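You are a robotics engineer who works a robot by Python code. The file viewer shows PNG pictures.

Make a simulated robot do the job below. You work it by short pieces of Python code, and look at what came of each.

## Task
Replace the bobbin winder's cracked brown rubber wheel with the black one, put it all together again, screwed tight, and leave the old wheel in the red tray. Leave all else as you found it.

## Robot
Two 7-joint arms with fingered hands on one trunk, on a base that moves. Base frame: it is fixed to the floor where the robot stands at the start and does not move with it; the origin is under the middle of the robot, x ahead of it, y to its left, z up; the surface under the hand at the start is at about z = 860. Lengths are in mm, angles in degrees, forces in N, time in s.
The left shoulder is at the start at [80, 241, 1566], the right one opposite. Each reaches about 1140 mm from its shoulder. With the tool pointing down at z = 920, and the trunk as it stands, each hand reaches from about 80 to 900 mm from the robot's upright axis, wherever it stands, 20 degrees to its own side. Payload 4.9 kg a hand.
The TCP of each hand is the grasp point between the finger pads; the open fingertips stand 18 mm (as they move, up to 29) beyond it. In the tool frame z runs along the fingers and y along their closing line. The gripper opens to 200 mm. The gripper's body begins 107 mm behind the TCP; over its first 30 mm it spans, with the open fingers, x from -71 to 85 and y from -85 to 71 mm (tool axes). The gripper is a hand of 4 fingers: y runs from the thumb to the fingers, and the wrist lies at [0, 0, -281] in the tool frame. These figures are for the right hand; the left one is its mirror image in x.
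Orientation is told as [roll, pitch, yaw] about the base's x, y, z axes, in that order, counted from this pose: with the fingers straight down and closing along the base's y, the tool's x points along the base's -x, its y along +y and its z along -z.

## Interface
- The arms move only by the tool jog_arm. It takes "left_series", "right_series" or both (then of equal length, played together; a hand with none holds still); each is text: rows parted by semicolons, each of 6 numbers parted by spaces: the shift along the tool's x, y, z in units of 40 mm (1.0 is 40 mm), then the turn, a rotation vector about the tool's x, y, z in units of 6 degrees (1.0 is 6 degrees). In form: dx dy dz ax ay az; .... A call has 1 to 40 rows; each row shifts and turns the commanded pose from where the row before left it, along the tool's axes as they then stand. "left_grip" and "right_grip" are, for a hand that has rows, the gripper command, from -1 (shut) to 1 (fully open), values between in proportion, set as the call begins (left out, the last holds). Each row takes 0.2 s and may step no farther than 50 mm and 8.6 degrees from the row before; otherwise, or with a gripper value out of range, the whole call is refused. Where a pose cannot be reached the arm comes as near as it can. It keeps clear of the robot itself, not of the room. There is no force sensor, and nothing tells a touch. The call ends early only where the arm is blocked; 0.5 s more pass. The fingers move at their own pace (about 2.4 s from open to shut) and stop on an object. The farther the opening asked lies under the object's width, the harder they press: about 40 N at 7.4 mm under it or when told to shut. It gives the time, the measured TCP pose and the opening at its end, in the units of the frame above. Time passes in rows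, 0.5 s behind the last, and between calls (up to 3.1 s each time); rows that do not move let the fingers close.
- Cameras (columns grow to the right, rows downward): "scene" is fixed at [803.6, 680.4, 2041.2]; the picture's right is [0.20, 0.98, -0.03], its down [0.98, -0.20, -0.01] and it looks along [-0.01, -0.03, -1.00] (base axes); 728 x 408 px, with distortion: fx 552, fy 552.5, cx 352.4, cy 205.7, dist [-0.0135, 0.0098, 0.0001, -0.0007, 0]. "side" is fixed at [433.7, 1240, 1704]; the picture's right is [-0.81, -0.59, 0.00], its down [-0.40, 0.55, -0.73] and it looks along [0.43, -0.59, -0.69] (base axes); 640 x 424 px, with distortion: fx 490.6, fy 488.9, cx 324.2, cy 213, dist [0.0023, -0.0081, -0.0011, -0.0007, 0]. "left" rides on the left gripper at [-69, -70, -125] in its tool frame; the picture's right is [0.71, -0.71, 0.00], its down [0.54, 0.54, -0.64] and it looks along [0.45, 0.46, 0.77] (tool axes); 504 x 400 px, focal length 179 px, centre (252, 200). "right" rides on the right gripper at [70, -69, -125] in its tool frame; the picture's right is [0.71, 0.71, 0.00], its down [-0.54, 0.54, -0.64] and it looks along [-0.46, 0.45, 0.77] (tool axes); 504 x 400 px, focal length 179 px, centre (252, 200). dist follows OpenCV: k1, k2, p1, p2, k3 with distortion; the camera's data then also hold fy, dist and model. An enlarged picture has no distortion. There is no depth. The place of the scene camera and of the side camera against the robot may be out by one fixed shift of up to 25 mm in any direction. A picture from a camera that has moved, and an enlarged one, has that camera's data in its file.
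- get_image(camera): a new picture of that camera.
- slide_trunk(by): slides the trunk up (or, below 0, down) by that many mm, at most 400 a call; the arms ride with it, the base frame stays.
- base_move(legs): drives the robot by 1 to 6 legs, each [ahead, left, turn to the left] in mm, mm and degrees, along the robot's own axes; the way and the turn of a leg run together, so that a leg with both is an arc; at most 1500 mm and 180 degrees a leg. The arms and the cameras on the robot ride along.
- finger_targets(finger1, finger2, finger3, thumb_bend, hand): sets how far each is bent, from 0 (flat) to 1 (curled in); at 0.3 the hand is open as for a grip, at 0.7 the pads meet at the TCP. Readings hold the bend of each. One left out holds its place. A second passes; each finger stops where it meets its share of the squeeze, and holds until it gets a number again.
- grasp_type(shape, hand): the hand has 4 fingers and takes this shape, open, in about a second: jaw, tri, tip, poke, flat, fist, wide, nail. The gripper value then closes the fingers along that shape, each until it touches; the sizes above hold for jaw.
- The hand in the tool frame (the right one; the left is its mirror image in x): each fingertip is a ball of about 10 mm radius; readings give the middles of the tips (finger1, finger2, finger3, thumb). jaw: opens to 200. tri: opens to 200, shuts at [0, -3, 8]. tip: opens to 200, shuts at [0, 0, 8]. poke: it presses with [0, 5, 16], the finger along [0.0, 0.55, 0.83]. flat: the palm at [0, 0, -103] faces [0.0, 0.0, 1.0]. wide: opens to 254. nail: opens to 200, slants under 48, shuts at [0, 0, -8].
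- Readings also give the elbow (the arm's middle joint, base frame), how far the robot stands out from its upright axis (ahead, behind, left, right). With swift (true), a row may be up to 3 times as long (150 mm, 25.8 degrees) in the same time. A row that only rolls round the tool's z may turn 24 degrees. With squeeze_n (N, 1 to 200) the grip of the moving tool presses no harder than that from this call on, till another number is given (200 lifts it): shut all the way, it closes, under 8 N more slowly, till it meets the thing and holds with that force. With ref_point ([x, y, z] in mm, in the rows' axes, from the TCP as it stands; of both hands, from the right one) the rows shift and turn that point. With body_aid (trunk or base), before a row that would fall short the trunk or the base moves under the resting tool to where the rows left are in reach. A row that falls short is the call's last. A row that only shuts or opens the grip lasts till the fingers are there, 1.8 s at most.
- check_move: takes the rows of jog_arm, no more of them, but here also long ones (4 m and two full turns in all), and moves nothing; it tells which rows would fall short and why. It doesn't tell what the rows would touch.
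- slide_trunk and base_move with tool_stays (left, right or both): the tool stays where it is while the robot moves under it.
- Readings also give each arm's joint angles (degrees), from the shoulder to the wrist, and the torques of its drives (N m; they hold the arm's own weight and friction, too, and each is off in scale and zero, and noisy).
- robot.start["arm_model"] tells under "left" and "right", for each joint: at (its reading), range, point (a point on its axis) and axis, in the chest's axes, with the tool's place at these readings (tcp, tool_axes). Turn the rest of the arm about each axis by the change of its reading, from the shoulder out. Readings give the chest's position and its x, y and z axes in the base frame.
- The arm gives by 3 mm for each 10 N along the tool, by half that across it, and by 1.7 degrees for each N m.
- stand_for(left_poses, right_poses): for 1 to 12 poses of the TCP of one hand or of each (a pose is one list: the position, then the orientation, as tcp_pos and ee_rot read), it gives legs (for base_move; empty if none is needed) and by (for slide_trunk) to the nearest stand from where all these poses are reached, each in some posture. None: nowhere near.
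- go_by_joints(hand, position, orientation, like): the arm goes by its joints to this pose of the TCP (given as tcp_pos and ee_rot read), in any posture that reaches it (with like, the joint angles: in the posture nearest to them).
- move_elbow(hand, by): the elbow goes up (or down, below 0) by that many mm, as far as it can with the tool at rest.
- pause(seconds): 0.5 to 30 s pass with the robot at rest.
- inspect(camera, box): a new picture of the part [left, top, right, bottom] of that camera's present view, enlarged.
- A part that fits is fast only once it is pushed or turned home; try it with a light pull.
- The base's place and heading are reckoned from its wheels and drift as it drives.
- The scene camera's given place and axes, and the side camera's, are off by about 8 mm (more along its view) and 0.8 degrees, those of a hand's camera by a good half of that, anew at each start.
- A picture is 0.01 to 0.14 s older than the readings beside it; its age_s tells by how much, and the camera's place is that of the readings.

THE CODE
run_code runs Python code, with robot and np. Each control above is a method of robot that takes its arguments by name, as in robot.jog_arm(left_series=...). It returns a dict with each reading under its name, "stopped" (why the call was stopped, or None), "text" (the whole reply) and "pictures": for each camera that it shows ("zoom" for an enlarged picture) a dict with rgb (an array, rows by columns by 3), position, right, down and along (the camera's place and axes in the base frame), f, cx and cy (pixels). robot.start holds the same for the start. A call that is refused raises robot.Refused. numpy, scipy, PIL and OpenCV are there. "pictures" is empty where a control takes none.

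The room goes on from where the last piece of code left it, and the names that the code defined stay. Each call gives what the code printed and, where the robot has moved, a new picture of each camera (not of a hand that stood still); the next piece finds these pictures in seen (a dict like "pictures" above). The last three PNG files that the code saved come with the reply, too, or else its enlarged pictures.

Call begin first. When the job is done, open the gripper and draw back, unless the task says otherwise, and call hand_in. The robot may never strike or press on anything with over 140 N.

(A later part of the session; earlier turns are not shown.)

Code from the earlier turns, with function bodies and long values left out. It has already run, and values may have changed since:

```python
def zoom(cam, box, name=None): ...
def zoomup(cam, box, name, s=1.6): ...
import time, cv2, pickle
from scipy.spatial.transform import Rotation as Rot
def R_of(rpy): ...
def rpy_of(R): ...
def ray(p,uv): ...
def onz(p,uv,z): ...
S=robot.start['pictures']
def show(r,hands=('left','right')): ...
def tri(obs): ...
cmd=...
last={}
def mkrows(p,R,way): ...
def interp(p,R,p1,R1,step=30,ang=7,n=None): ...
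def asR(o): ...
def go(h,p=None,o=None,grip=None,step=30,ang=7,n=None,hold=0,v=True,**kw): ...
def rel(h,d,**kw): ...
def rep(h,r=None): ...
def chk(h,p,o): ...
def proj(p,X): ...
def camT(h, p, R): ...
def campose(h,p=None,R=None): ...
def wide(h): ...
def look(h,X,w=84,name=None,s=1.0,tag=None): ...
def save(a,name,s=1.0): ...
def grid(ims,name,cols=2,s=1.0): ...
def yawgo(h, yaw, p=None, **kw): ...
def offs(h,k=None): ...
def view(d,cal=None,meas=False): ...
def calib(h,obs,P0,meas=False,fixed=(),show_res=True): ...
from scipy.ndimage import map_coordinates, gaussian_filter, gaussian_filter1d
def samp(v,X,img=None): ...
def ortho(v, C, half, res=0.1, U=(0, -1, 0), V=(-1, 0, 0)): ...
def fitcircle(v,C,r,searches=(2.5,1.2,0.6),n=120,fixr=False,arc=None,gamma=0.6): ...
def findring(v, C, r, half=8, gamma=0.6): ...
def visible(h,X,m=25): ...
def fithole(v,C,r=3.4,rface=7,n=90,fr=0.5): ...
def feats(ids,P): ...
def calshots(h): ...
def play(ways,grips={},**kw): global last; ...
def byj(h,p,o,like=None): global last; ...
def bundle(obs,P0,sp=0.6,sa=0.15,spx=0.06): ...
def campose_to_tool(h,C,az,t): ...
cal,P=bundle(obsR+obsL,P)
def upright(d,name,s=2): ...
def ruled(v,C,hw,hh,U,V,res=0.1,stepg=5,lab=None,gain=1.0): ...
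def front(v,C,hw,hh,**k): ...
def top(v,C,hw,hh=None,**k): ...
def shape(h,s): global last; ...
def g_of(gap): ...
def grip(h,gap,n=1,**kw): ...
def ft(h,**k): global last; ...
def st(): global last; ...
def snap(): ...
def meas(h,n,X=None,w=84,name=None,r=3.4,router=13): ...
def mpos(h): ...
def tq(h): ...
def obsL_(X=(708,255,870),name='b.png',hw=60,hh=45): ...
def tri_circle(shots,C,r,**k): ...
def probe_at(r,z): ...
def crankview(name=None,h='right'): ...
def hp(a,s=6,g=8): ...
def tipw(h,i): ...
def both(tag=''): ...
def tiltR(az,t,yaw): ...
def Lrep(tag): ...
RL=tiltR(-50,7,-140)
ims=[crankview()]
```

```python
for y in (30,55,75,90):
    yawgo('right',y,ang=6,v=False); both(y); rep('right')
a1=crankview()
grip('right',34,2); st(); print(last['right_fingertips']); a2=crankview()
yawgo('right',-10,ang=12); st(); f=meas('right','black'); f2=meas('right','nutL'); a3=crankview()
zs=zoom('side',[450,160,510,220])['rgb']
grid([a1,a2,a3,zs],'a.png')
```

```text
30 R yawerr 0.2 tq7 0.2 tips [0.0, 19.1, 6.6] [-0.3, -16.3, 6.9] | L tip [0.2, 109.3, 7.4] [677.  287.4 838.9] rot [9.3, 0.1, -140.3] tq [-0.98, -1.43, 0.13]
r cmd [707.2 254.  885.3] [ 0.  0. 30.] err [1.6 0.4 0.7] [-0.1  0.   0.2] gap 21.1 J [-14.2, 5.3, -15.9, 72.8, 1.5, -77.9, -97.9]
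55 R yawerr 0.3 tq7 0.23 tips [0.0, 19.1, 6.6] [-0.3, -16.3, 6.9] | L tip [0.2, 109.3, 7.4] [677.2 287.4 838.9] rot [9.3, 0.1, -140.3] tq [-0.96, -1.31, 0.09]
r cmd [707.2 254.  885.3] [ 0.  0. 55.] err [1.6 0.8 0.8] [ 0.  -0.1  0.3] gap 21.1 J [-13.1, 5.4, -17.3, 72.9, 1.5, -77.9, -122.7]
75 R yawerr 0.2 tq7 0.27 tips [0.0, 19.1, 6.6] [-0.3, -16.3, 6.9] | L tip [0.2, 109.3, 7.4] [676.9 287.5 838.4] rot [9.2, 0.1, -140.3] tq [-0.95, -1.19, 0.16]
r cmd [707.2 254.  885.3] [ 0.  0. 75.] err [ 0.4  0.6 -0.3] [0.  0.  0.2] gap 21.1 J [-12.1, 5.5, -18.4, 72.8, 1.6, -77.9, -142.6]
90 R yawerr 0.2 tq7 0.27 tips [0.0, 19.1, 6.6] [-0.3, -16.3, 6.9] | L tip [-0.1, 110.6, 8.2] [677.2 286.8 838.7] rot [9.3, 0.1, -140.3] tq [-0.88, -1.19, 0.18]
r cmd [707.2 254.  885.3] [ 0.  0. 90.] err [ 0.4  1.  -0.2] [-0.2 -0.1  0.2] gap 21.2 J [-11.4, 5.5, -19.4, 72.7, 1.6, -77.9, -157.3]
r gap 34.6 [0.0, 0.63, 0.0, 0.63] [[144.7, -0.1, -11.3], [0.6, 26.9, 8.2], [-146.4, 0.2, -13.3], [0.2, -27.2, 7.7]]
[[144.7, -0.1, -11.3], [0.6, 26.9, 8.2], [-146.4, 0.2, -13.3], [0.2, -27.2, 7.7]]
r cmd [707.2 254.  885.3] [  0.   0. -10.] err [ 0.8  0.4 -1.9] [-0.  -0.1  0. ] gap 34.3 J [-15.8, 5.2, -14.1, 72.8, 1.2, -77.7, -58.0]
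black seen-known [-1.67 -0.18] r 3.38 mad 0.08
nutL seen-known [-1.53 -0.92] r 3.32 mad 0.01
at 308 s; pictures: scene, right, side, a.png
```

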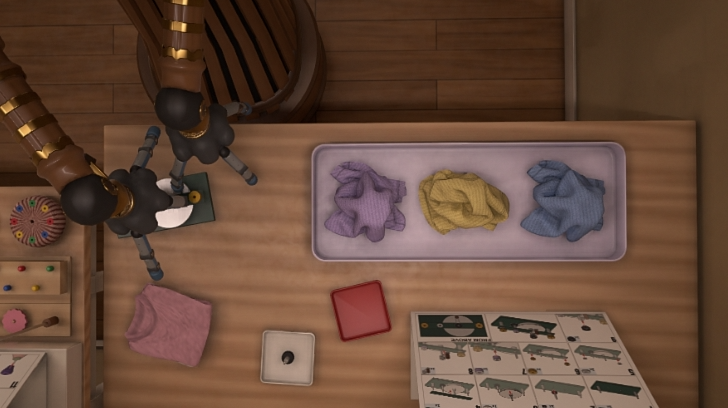

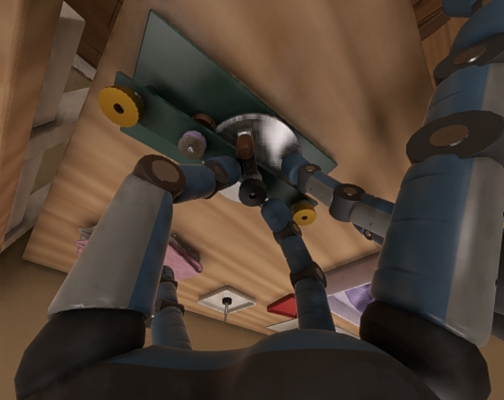

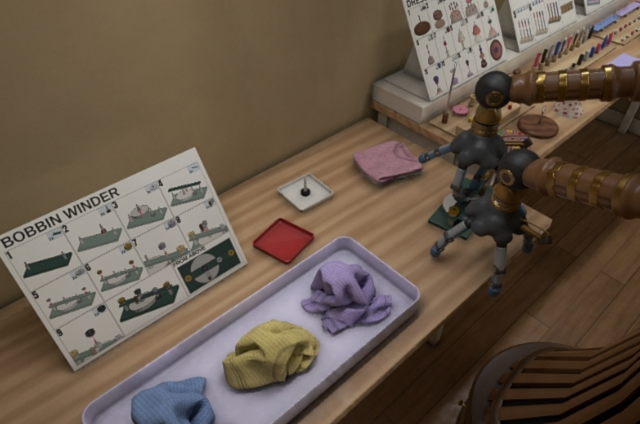

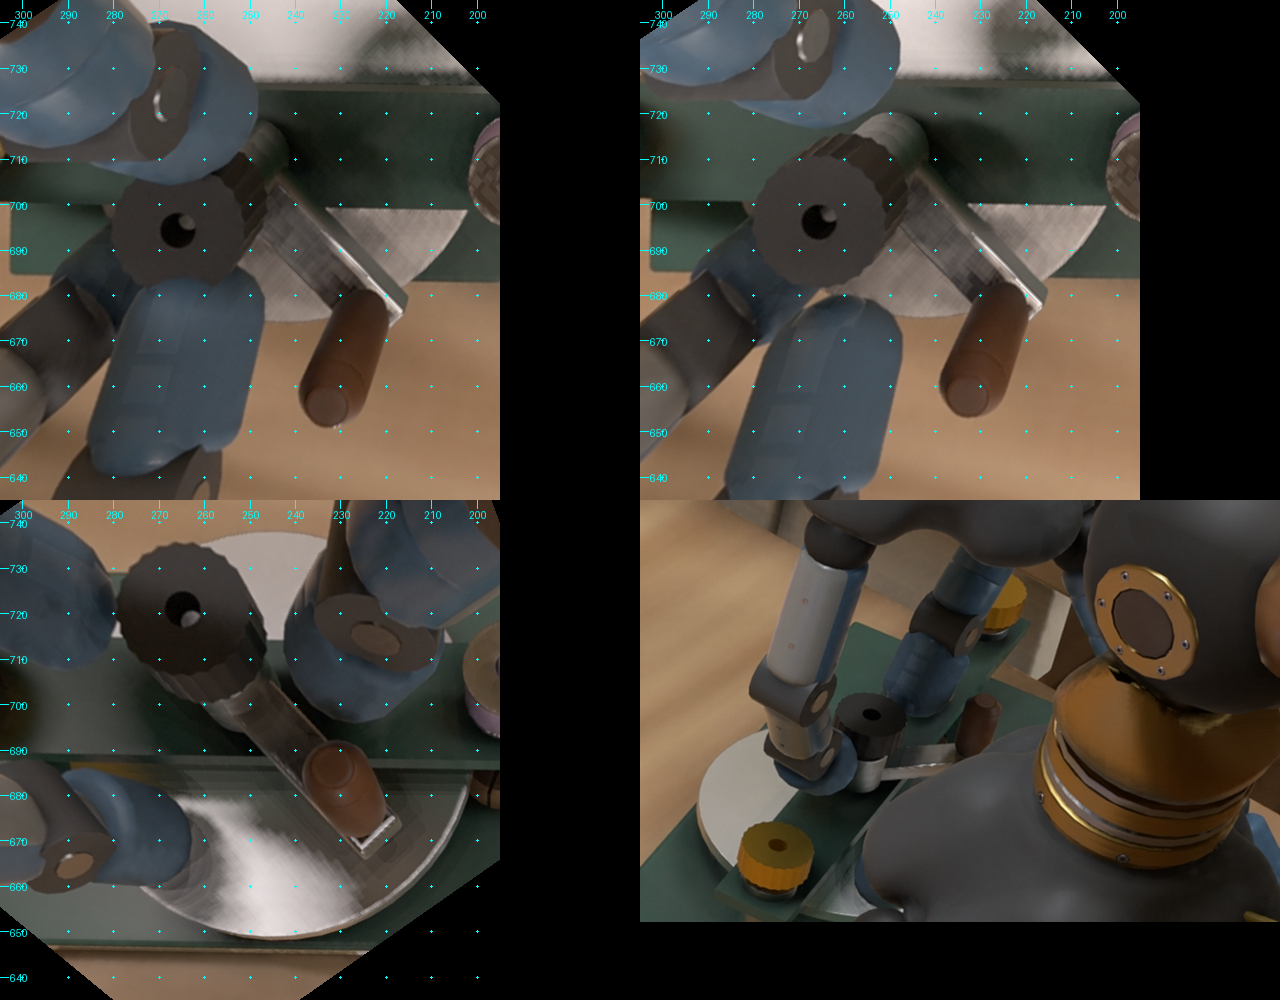

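```python
def sidecal(uv_nutL_box=None):
    pass
SIDEOFF=np.zeros(3)
def sview(box):
    p=dict(zoom('side',box)); p['position']=np.array(p['position'])+SIDEOFF; return p
v=sview([450,160,510,220])
# shift the side camera so that the left brass nut's hole falls where it is known to be
C=onz(v,(137,338),P['nutL'][2]); f=fithole(v,C); print(f); SIDEOFF=P['nutL']-f['C']; print(SIDEOFF)
def sidelook(X,w=60):
    p=dict(S['side']); p['position']=np.array(p['position'])+SIDEOFF; u,v=proj(p,X)[0]
    l=int(round(u-w*0.75)); t=int(round(v-w/2)); return sview([l,t,l+int(w*1.5),t+w])
def sideheight(X,name=None,v=None):
    v=v or sidelook(X); X=np.array(X,float); f=fithole(v,findring(v,X,12.5,half=3) if 0 else X)
    if not f: return None
    o,d=ray(v,f['uv']); t=((X[:2]-o[:2])@d[:2])/(d[:2]@d[:2]); Q=o+t*d
    return Q
Q=sideheight(P['black']); print(Q); Zb=[Q[2]]
def stroke(h,y0,y1,dz,gap_open,sq=12,ang=10,back=True):
    go(h,grip=-1,v=False,hold=1,squeeze_n=sq); g=last[h+'_finger_gap']
    yawgo(h,y1,cmd[h][0]+[0,0,dz],ang=8,v=False); t7=tq(h)[6]; e=mpos(h)-cmd[h][0]
    go(h,grip=g_of(gap_open),v=False,hold=1)
    if back: yawgo(h,y0,ang=16,v=False)
    print('stroke gap',g,'tq7',t7,'err',e.round(1),'z',cmd[h][0][2].round(2))
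go('right',[707.0,254.2,886],v=False)
for i in range(3):
    stroke('right',-10,90,0.4,34); Q=sideheight([708.4,254.7,Zb[-1]+0.4]); print(Q); Zb.append(Q[2])
Lrep('L'); a3=crankview(); grid([a3,sidelook(P['black'])['rgb']],'a.png')
```

```text
None
Traceback (most recent call last):
  File "code38", line 9, in <module>
    C=onz(v,(137,338),P['nutL'][2]); f=fithole(v,C); print(f); SIDEOFF=P['nutL']-f['C']; print(SIDEOFF)
                                                                                 ~^^^^^
TypeError: 'NoneType' object is not subscriptable
at 308 s; pictures: 493_zoom.png
```

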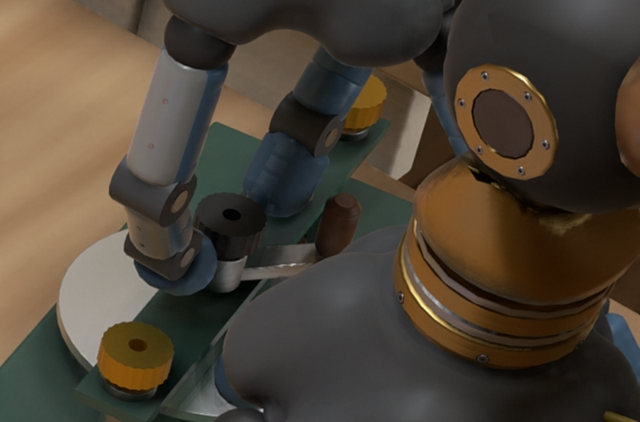

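```python
def blob(v,uv,rad=16):
    g=gaussian_filter(v['rgb'].astype(np.float32).sum(2),0.8); uv=np.array(uv,float)
    yy,xx=np.mgrid[:g.shape[0],:g.shape[1]]
    for it in range(3):
        m=((xx+.5-uv[0])/rad)**2+((yy+.5-uv[1])/(rad*0.75))**2<1
        hi=np.percentile(g[m],70); lo=np.percentile(g[m],8); w=np.clip((hi-g)/(hi-lo)-0.25,0,0.5)*m
        uv=np.array([(w*(xx+.5)).sum(),(w*(yy+.5)).sum()])/w.sum()
    return uv
v=sview([450,160,510,220]); uv=blob(v,(136,345)); SIDEOFF=P['nutL']-onz(v,uv,P['nutL'][2]); print(uv,SIDEOFF)
def sidelook(X,w=60):
    p=dict(S['side']); p['position']=np.array(p['position'])+SIDEOFF; u,v=proj(p,X)[0]
    l=int(round(u-w*0.75)); t=int(round(v-w/2)); return sview([l,t,l+int(w*1.5),t+w])
def sideheight(X,v=None):
    X=np.array(X,float); v=v or sidelook([X[0],X[1],870]); uv=blob(v,proj(v,X)[0])
    o,d=ray(v,uv); t=((X[:2]-o[:2])@d[:2])/(d[:2]@d[:2]); return o+t*d
Q=sideheight(P['black']); print(Q); Zb=[Q[2]]
def stroke(h,y0,y1,dz,gap_open,sq=12,ang=10,back=True):
    go(h,grip=-1,v=False,hold=1,squeeze_n=sq); g=last[h+'_finger_gap']
    yawgo(h,y1,cmd[h][0]+[0,0,dz],ang=8,v=False); t7=tq(h)[6]; e=mpos(h)-cmd[h][0]
    go(h,grip=g_of(gap_open),v=False,hold=1)
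    if back: yawgo(h,y0,ang=16,v=False)
    print('stroke gap',g,'tq7',t7,'err',e.round(1),'z',cmd[h][0][2].round(2))
go('right',[707.0,254.2,886],v=False)
for i in range(3):
    stroke('right',-10,90,0.4,34); Q=sideheight([708.4,254.7,Zb[-1]+0.4]); print(Q); Zb.append(Q[2])
Lrep('L'); a3=crankview(); grid([a3,sidelook(P['black'])['rgb']],'a.png')
```

```text
[137.97 345.23] [7.74 5.37 0.  ]
[707.26 254.37 882.16]
stroke gap 20.1 tq7 0.29 err [1.7 0.4 0.1] z 886.4
[707.11 254.36 882.36]
stroke gap 20.0 tq7 0.29 err [ 1.6  0.2 -2.3] z 886.8
[707.35 254.42 882.57]
stroke gap 20.2 tq7 0.22 err [ 1.1  0.3 -0.8] z 887.2
[707.09 254.35 882.73]
L tip [0.0, 110.2, 7.8] [677.9 288.  838. ] rot(tool) [-2.   0.1  0.1] tq [4.97, -0.75, -1.37, 0.2]
at 333 s; pictures: scene, side, a.png
```

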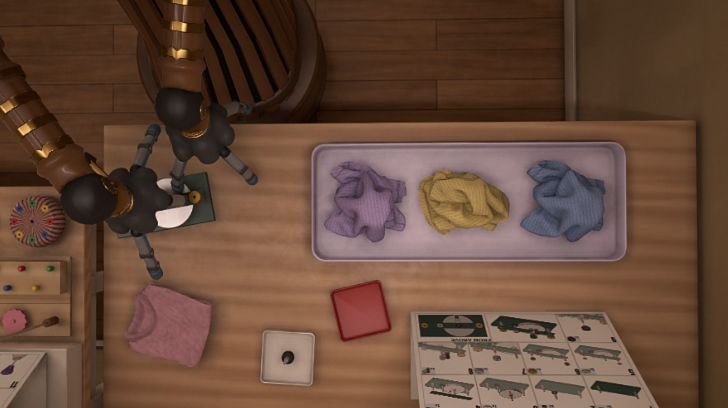

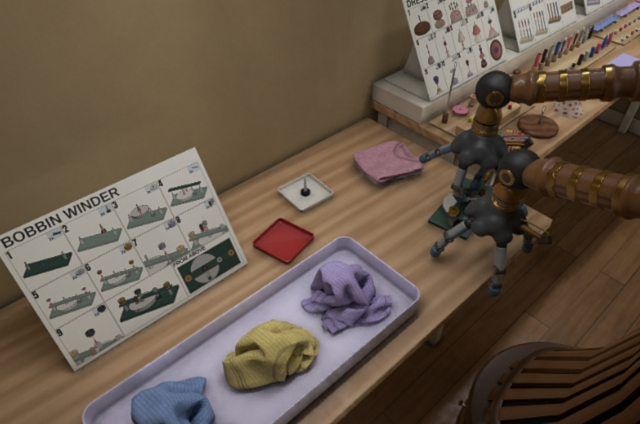

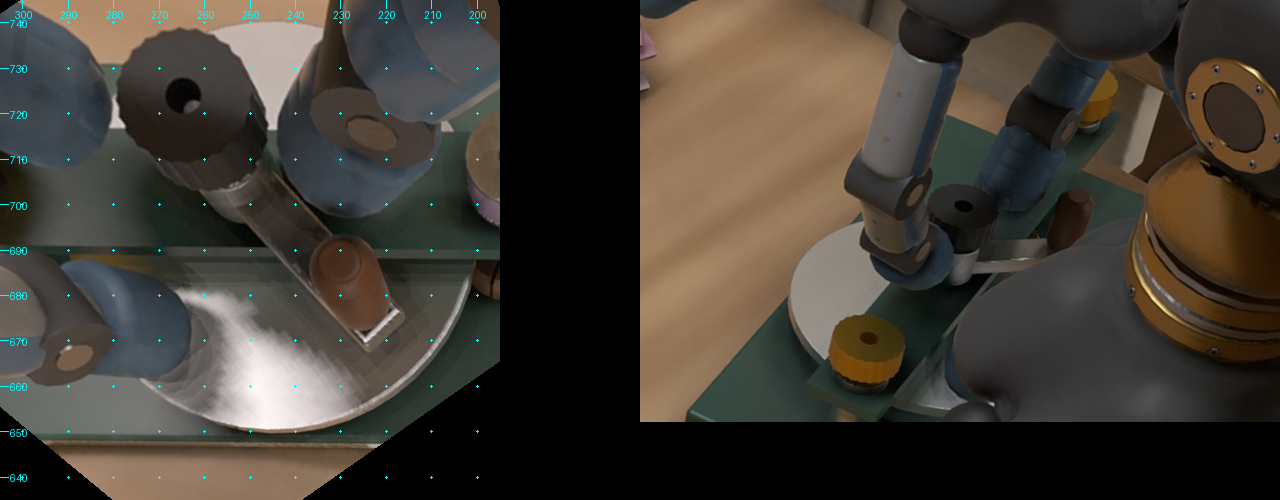

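```python
t0=time.time()
def pulltest(h,X,d=2.0,sq=12):
    go(h,grip=-1,v=False,hold=1,squeeze_n=sq); z0=sideheight(X)[2]; print('tips',last[h+'_fingertips'],last[h+'_finger_gap'])
    rel(h,[0,0,d],v=False,step=1); z1=sideheight(X)[2]; print('pull: nut',round(z0,2),'->',round(z1,2),'tq',tq(h))
    return z1-z0
go('right',[707.0,254.2,886.3],v=False)
NS=4
for j in range(2):
    for i in range(4):
        stroke('right',-10,90,0.22,34); Q=sideheight([708.4,254.7,Zb[-1]+0.2]); print(Q); Zb.append(Q[2]); NS+=1
    d=pulltest('right',[708.4,254.7,Zb[-1]]); rel('right',[0,0,-2],v=False,step=1)
    if d>1.2: break
print(time.time()-t0)
Lrep('L'); a3=crankview(); grid([a3,sidelook(P['black'])['rgb']],'a.png')
```

```text
stroke gap 21.5 tq7 0.21 err [ 0.5 -0.3 -0.5] z 886.52
[707.39 254.43 882.99]
stroke gap 22.1 tq7 0.28 err [ 1.6  1.6 -2.6] z 886.74
[707.49 254.45 883.27]
stroke gap 21.5 tq7 0.31 err [ 0.4  0.5 -2.8] z 886.96
[707.62 254.49 883.6 ]
stroke gap 20.1 tq7 0.24 err [ 1.   0.6 -3.4] z 887.18
[707.62 254.49 883.84]
tips [[128.9, 0.2, -0.3], [0.3, 18.9, 7.9], [-129.4, -0.8, -1.1], [0.4, -18.1, 6.4]] 19.5
pull: nut 883.9 -> 884.16 tq [-0.45, 15.73, 0.73, 17.15, -0.2, -0.11, 0.29]
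stroke gap 19.1 tq7 0.25 err [ 1.7 -0.2 -1.8] z 887.4
[707.14 254.36 884.14]
stroke gap 19.0 tq7 0.24 err [ 0.4 -0.6 -2.3] z 887.62
[707.47 254.45 884.34]
stroke gap 20.0 tq7 0.28 err [ 0.7  1.  -2.6] z 887.84
[707.57 254.48 884.68]
stroke gap 21.4 tq7 0.29 err [-0.7  0.3 -3.4] z 888.06
[707.52 254.46 885.  ]
tips [[126.7, 0.7, 0.4], [-0.3, 19.5, 7.8], [-128.2, -0.4, -0.4], [0.3, -19.2, 8.6]] 20.8
pull: nut 884.89 -> 884.92 tq [-0.83, 17.21, 0.39, 17.04, -0.19, 0.53, 0.29]
120.26953434944153
L tip [-0.2, 109.3, 8.1] [677.1 288.4 837. ] rot(tool) [-2.2  0.1  0.1] tq [4.93, -0.83, -1.6, 0.06]
at 404 s; pictures: scene, right, side, a.png
```

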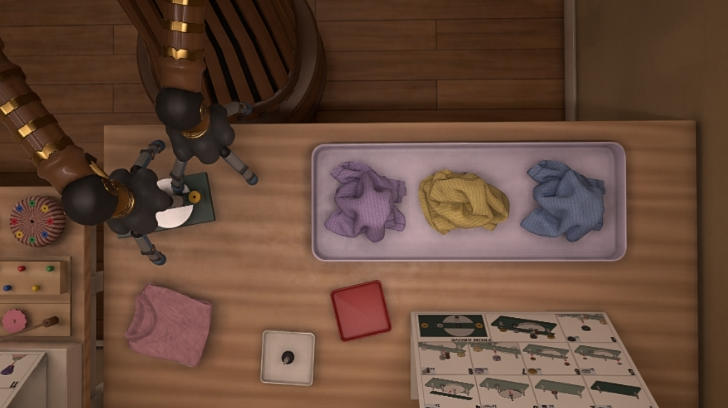

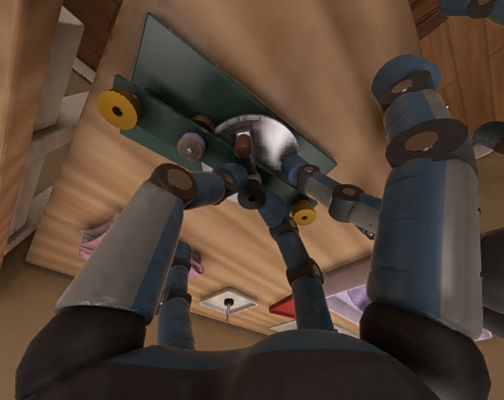

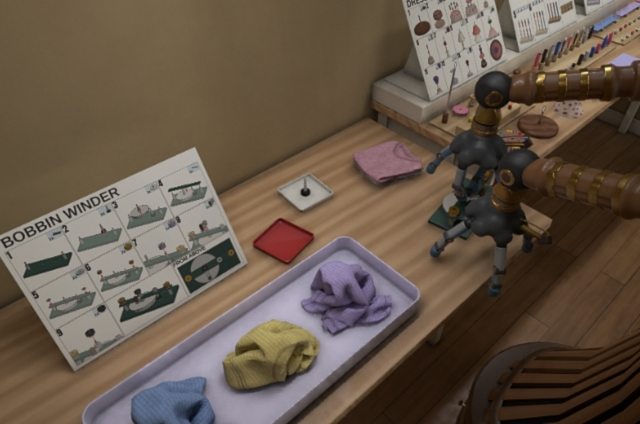

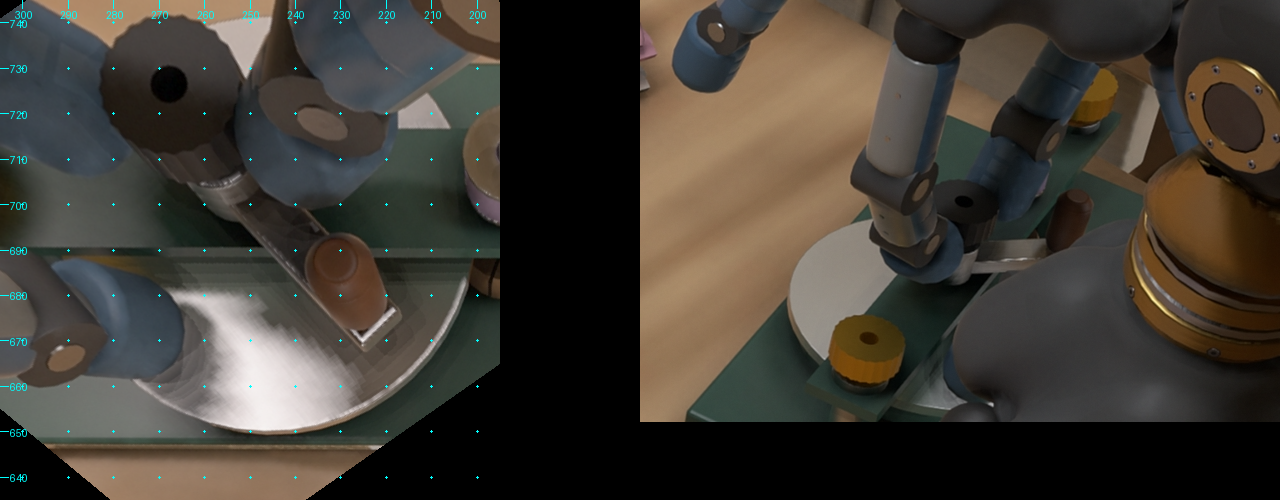

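```python
def bstroke():
    global NS
    go('right',grip=-1,v=False,hold=1,squeeze_n=12); g=last['right_finger_gap']
    yawgo('right',90,cmd['right'][0]+[0,0,0.275],ang=8,v=False); NS+=1
    v=sidelook([708.4,254.7,870]); z=sideheight([708.0,254.6,Zb[-1]+0.4],v)[2]; e=mpos('right')-cmd['right'][0]
    print(NS,'gap',g,'z held %.2f'%z,'err',e.round(1),'tq7',tq('right')[6],end=' ')
    return z,v
def bback():
    go('right',grip=g_of(34),v=False,hold=1); yawgo('right',-10,ang=16,v=False)
    Q=sideheight([708,254.6,Zb[-1]+0.3]); Zb.append(Q[2]); print('free %.2f'%Q[2])
z,v=bstroke(); save(v['rgb'],'a.png',1.5)
```

```text
13 gap 20.6 z held 885.27 err [ 0.6  1.8 -3.6] tq7 0.26
at 408 s; pictures: scene, right, side, a.png
```

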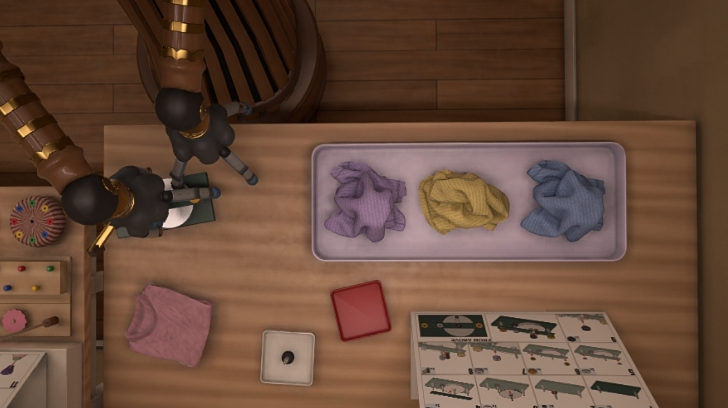

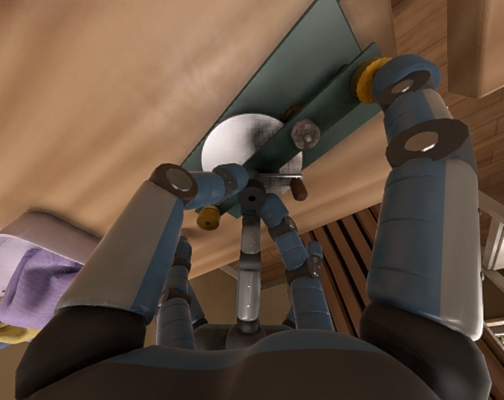

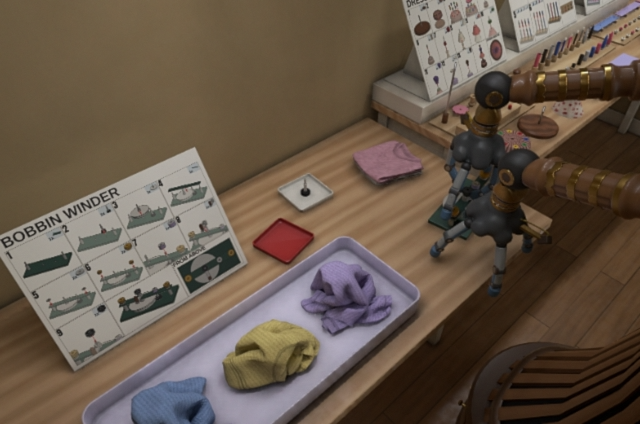

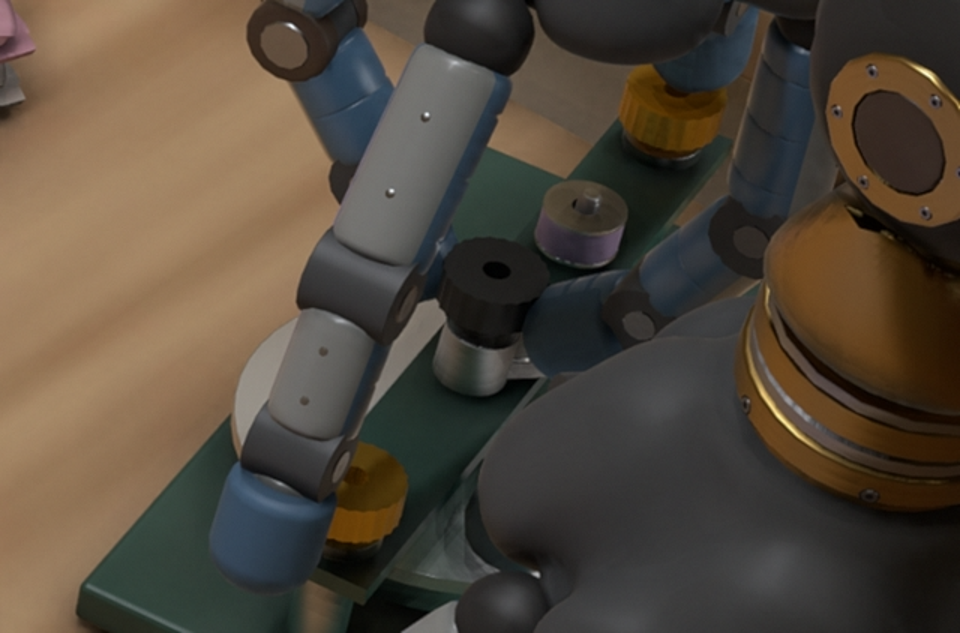

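```python
def bstroke(y1=88):
    global NS
    go('right',grip=g_of(17),v=False,hold=2,squeeze_n=12); g=last['right_finger_gap']
    yawgo('right',y1,cmd['right'][0]+[0,0,0.27],ang=8,v=False); NS+=1
    v=sidelook([708.4,254.7,870]); z=sideheight([708.0,254.6,Zb[-1]+0.6],v)[2]; e=mpos('right')-cmd['right'][0]
    print(NS,'gap',g,last['right_bend'],'z held %.2f'%z,'err',e.round(1),'tq7',tq('right')[6],end=' ')
    return z,v
bback()
for i in range(10):
    z,v=bstroke()
    if z-Zb[-1]>1.0 or z<Zb[-1]-0.5: print('JUMP'); break
    bback()
Lrep('L'); grid([crankview(),v['rgb']],'a.png')
```

```text
free 885.14
14 gap 23.9 [0.26, 0.67, 0.26, 0.65] z held 885.54 err [-0.   0.  -4.2] tq7 0.28 free 885.42
15 gap 22.3 [0.26, 0.67, 0.26, 0.65] z held 885.89 err [ 0.6 -0.4 -4.7] tq7 0.26 free 885.60
16 gap 23.6 [0.26, 0.67, 0.26, 0.65] z held 886.04 err [ 0.3 -0.6 -4. ] tq7 0.27 free 885.52
17 gap 20.7 [0.26, 0.67, 0.26, 0.66] z held 887.66 err [ 1.8 -0.5 -4.4] tq7 0.28 JUMP
L tip [0.5, 109.4, 7.9] [677.6 288.1 839.2] rot(tool) [-2.2  0.1  0.1] tq [5.21, -0.72, -1.51, 0.06]
at 441 s; pictures: scene, side, a.png
```

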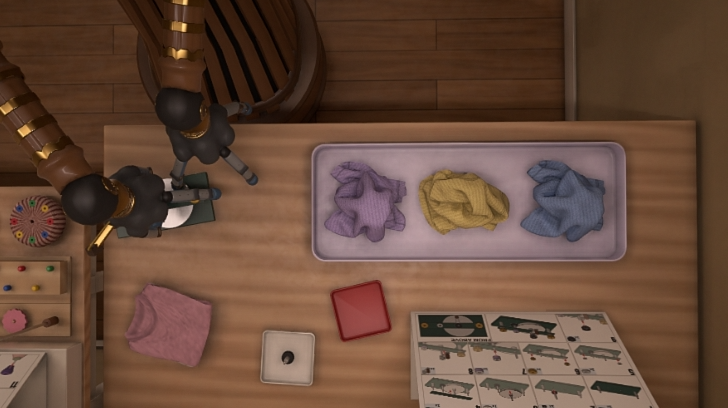

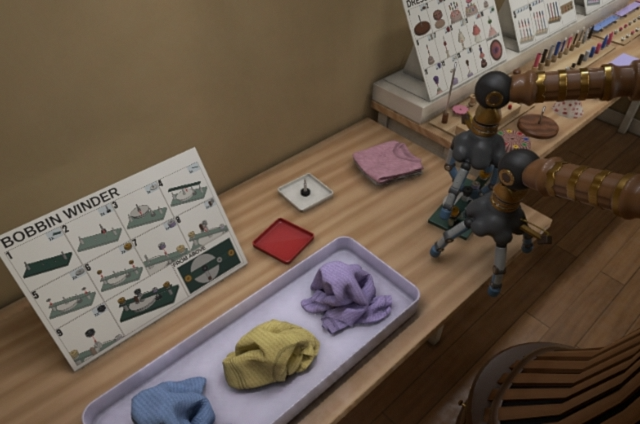

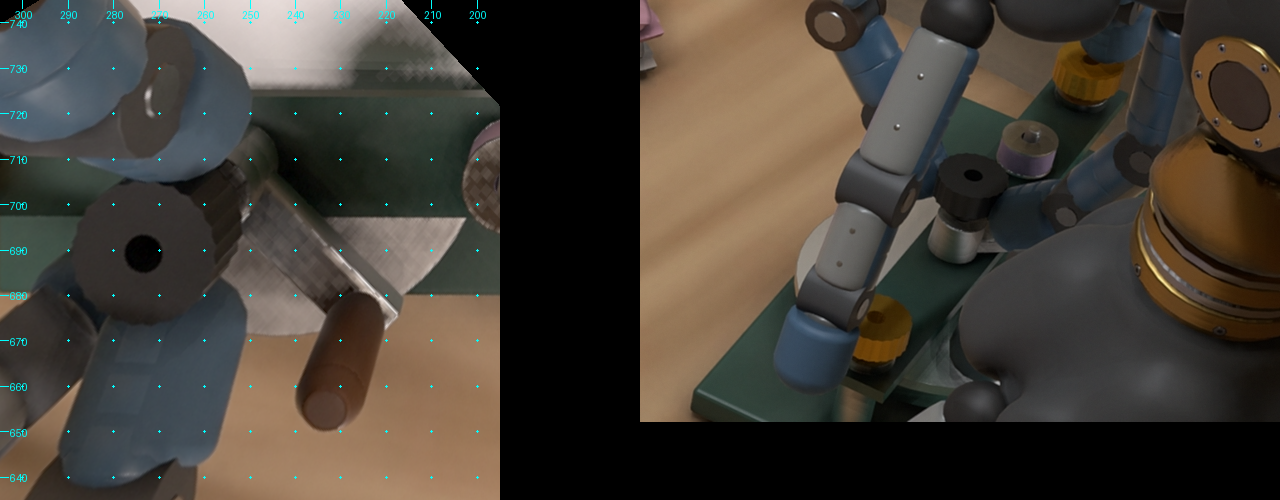

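```python
ims=[]
for i in range(3):
    v=sidelook([708.4,254.7,875],44); uv=proj(v,[708,254.6,887.7+i*1.5])[0]; print(sideheight([708.0,254.6,887.7+i*1.5],v),last['right_fingertips'],tq('right')); rep('right')
    ims.append(v['rgb']); ims.append(look('right',[708,255,880],84)['rgb'])
    if i<2: rel('right',[0,0,1.5],step=1.5,v=False)
grid(ims,'a.png')
```

```text
[707.7  254.52 887.66] [[114.3, 0.8, 5.6], [0.5, 18.8, 6.7], [-115.8, 0.4, 6.0], [0.5, -17.5, 7.1]] [-0.78, 13.49, 0.4, 14.66, 0.08, -0.08, 0.28]
r cmd [707.  254.2 889.4] [ 0.  0. 88.] err [ 1.8 -0.5 -4.4] [-0.1  0.  -0.5] gap 21.7 J [-8.4, 5.5, -22.7, 72.9, 2.0, -77.9, -154.4]
[707.37 254.43 888.57] [[114.3, 0.8, 5.6], [0.5, 18.8, 6.7], [-115.8, 0.4, 6.0], [0.5, -17.5, 7.1]] [-1.24, 14.05, -0.19, 14.44, 0.15, -0.26, 0.33]
r cmd [707.  254.2 890.9] [ 0.  0. 88.] err [ 0.3  1.1 -5.5] [-0.  -0.1 -0.7] gap 21.7 J [-8.4, 5.5, -22.6, 73.0, 2.0, -78.0, -154.3]
[707.23 254.39 890.37] [[114.3, 0.8, 5.6], [-1.2, 19.2, 7.2], [-115.8, 0.4, 6.0], [0.5, -17.5, 7.1]] [-1.37, 13.86, -0.02, 14.89, 0.24, -0.34, 0.31]
r cmd [707.  254.2 892.4] [ 0.  0. 88.] err [ 1.3 -0.3 -3.4] [-0.  -0.2 -0.8] gap 21.6 J [-8.3, 5.4, -22.6, 73.4, 2.0, -78.3, -154.3]
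at 443 s; pictures: scene, side, a.png
```

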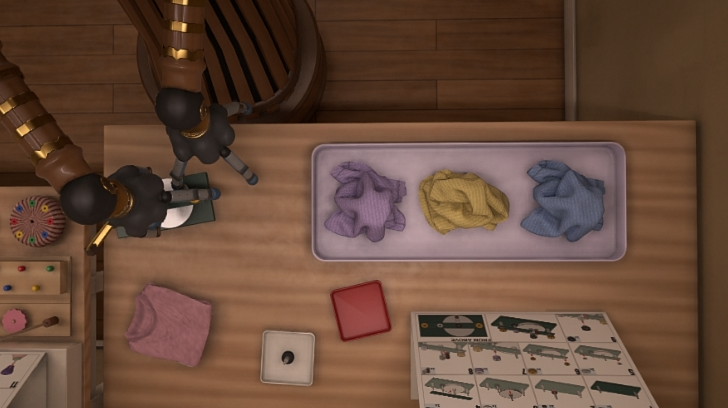

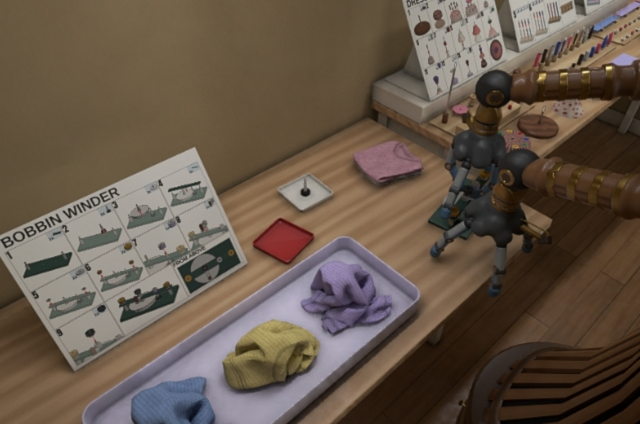

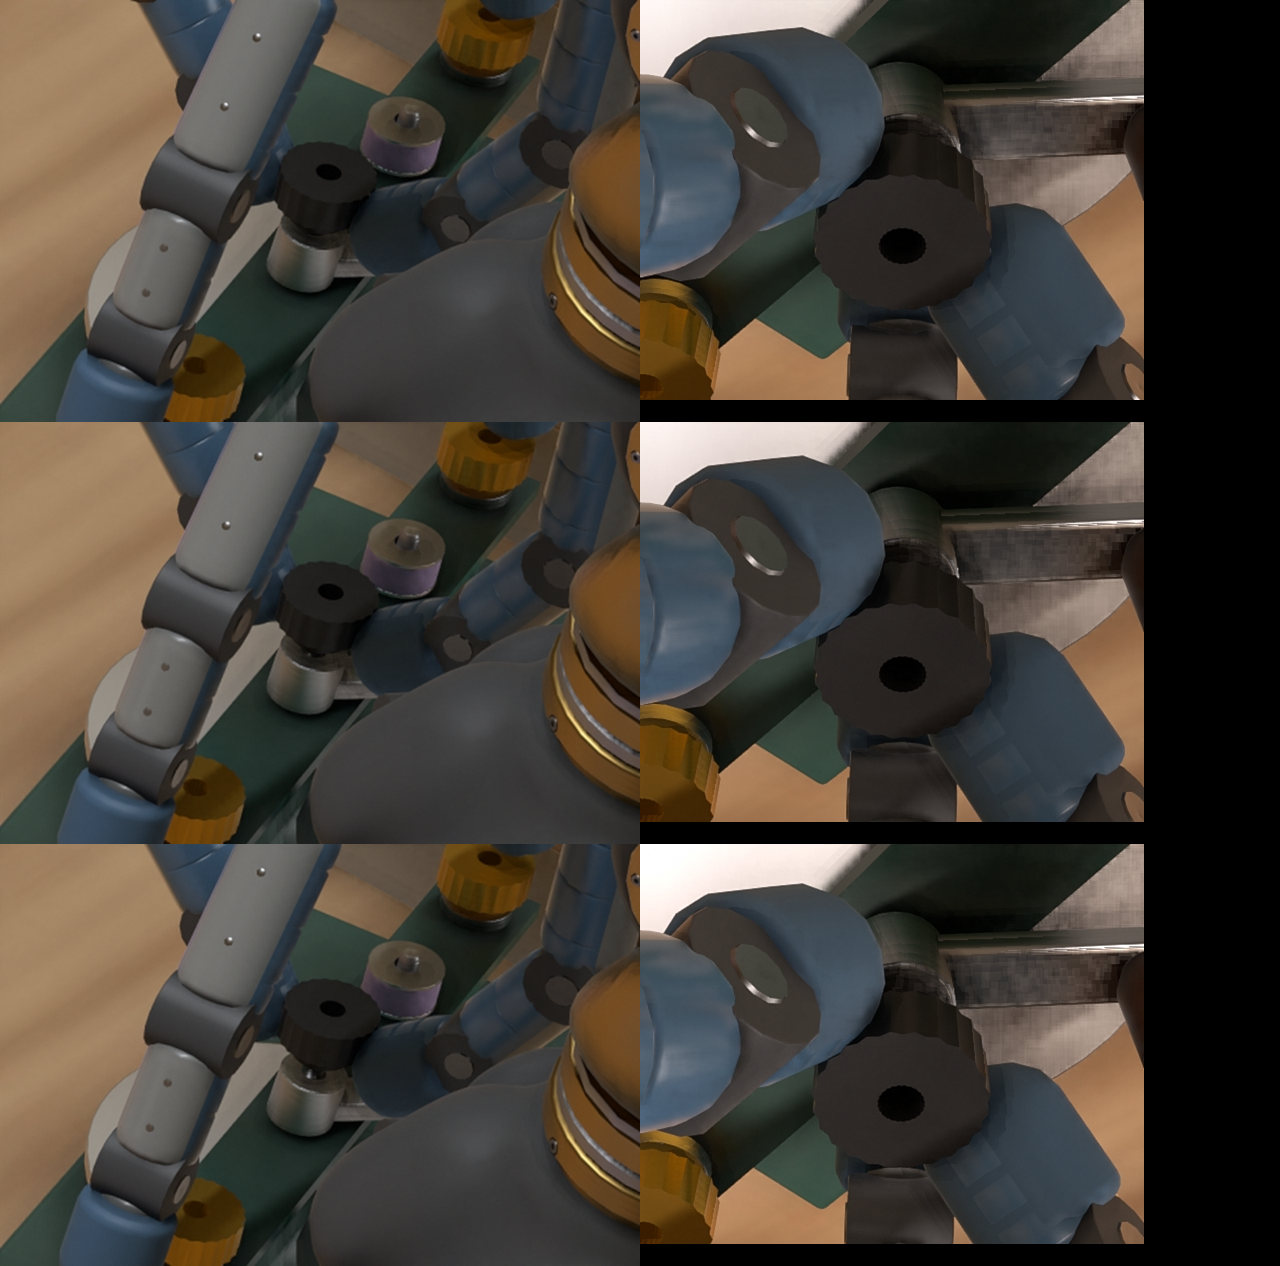

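```python
rel('right',[0,0,-4.5],step=1.5); print(sideheight([708.0,254.6,886]))
go('right',grip=g_of(36),hold=2); print(sideheight([708.0,254.6,886]))
# test how tiny rows are treated
z=[mpos('right')[2]]
r=robot.jog_arm(right_series=';'.join(['0 0 -0.004 0 0 0']*40)); last=r; z.append(mpos('right')[2]); rep('right')
r=robot.jog_arm(right_series=';'.join(['0 0 -0.0004 0 0 0']*40)); last=r; z.append(mpos('right')[2])
for i in range(4):
    r=robot.jog_arm(right_series=';'.join(['0 0 -0.0004 0 0 0']*40)); last=r; z.append(mpos('right')[2])
print(z); rep('right')
```

```text
r cmd [707.  254.2 887.9] [ 0.  0. 88.] err [-0.1 -0.2 -3.7] [-0.  -0.2 -0.8] gap 21.6 J [-8.3, 5.4, -22.6, 72.8, 2.0, -77.7, -154.3]
[707.19 254.38 886.83]
r cmd [707.  254.2 887.9] [ 0.  0. 88.] err [-0.3  0.  -4.1] [-0.  -0.1 -0.8] gap 36.2 J [-8.4, 5.5, -22.6, 72.6, 2.1, -77.6, -154.3]
[707.35 254.42 885.89]
r cmd [707.  254.2 887.9] [ 0.  0. 88.] err [-0.   1.1  3.2] [-0.  -0.1 -0.8] gap 36.2 J [-8.3, 5.2, -22.6, 74.1, 1.9, -78.8, -154.3]
[np.float64(883.8), np.float64(891.1), np.float64(891.1), np.float64(891.1), np.float64(891.1), np.float64(891.1), np.float64(891.1)]
r cmd [707.  254.2 887.9] [ 0.  0. 88.] err [-0.   1.1  3.2] [-0.  -0.1 -0.8] gap 36.2 J [-8.3, 5.2, -22.6, 74.1, 1.9, -78.8, -154.3]
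at 495 s; pictures: scene, right, side, 609_zoom.png, 611_zoom.png
```

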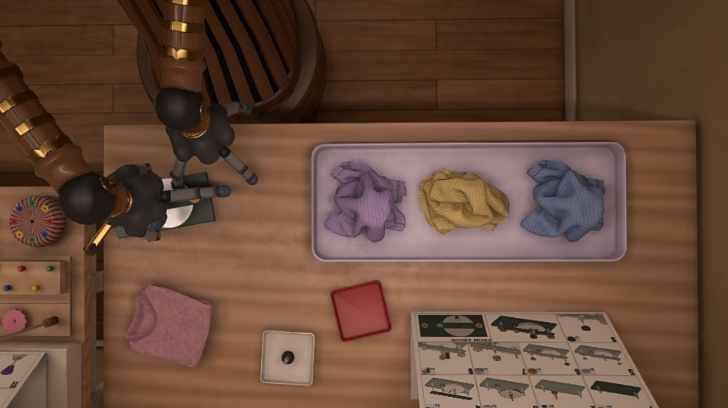

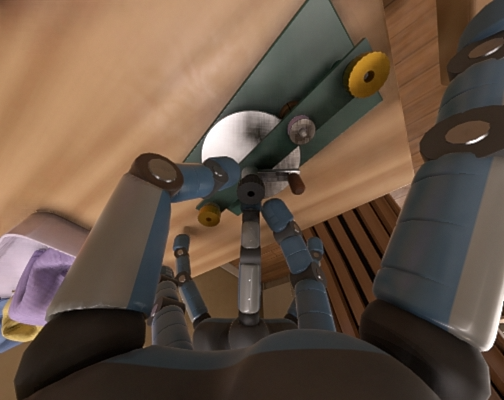

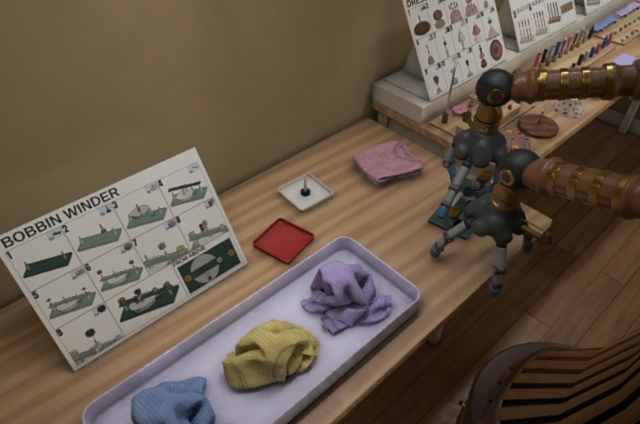

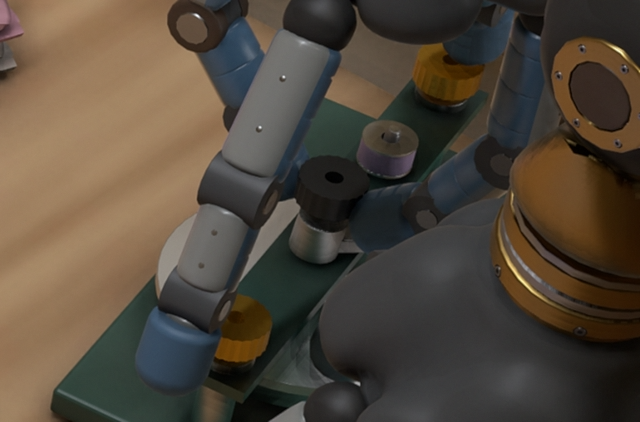

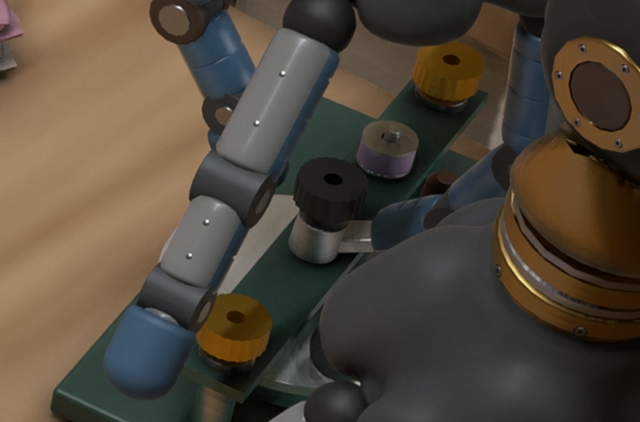

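```python
def mkrows(p,R,way):
    rows=[]
    for p1,R1 in way:
        d=R.T@(p1-p)/40; a=np.degrees(Rot.from_matrix(R.T@R1).as_rotvec())/6
        d=np.round(d,3); a=np.round(a,3)
        if np.abs(d).max()<0.0039: d=d*0
        if np.abs(a).max()<0.0099: a=a*0
        rows.append(' '.join('%.3f'%x for x in list(d+0.)+list(a+0.)))
        p=p+R@d*40; R=R@Rot.from_rotvec(np.radians(a*6)).as_matrix()
    return rows,p,R
cmd['right'][0]=cmd['right'][0]+[0,0,2.4]
go('left',probe_at(46,842),step=4,v=False); go('left',probe_at(50,862),step=8,v=False); go('left',probe_at(110,880),step=15); rel('left',[0,0,70],v=False)
go('right',[707,254.2,915],step=8); go('right',[707,254.2,990])
p,R=campose_to_tool('left',[600,640,1040],-75,25); print(p,chk('left',p,R)); go('left',p,R)
yawgo('right',0,[660,60,1080]); 
v=zoom('scene',[95,155,225,255]); 
SCOFF=np.zeros(3)
C=onz(v,(508,171),P['nutL'][2]); print(C); f=fitcircle(v,C,13,searches=(3,1.5,0.8)); print(f); SCOFF=P['nutL']-f['C']
C=onz(v,(160,237),P['nutL'][2]); f=fitcircle(v,C,13,searches=(3,1.5,0.8)); print(f['C']+SCOFF-P['nutR'],SCOFF)
def scene(box):
    p=dict(zoom('scene',box)); p['position']=np.array(p['position'])+SCOFF; return p
v=scene([60,100,460,408]); save(ruled(v,[840,400,800],320,330,(0,-1,0),(-1,0,0),res=0.7,stepg=50,gain=1.3),'a.png')
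```

```text
l cmd [563.5 421.7 874.5] [   7.   -0. -140.] err [ 0.6 -0.5  0.9] [-0.1  0.1 -0.1] gap 199.3 J [10.3, -25.2, -16.0, 97.3, -2.4, -67.5, -37.9]
r cmd [707.  254.2 915. ] [ 0.  0. 88.] err [0.8 0.  2. ] [-0.  -0.2 -0.8] gap 36.2 J [-7.9, 4.2, -22.3, 78.8, 1.5, -82.5, -154.8]
r cmd [707.  254.2 990. ] [ 0.  0. 88.] err [-0.9 -2.   0.2] [ 0.1 -0.2 -0.8] gap 36.2 J [-7.3, 2.4, -21.8, 91.0, 0.8, -93.0, -155.6]
[638.33 507.5  971.08] every row is in reach
left fingertips at the last pose, as now bent (base frame): [[546.0, 552.0, 931.0], [583.0, 416.0, 996.0], [732.0, 456.0, 996.0], [697.0, 592.0, 931.0]]
l cmd [638.3 507.5 971.1] [ 18.2  17.4 152.8] err [ 1.7  0.4 -0.6] [ 0.2 -0.1 -0.1] gap 199.3 J [-12.3, -22.7, 19.5, 105.8, 31.9, -78.1, -123.1]
r cmd [ 660.   60. 1080.] [ 0.  0. -0.] err [-2.9  0.5 -0.8] [ 0.1 -0.2 -0.6] gap 36.2 J [1.2, -6.9, -4.6, 113.1, -0.4, -105.9, -93.6]
[704.86 322.5  868.5 ]
{'C': array([704.69, 320.76, 868.5 ]), 'r': np.float64(12.77006536993548), 'uv': array([504.72, 171.3 ]), 'mad': 0.08908364840799621, 'n': 120}
[ 0.1  -3.34 -0.07] [4.82 3.72 0.  ]
at 507 s; pictures: scene, right, left, side, a.png
```

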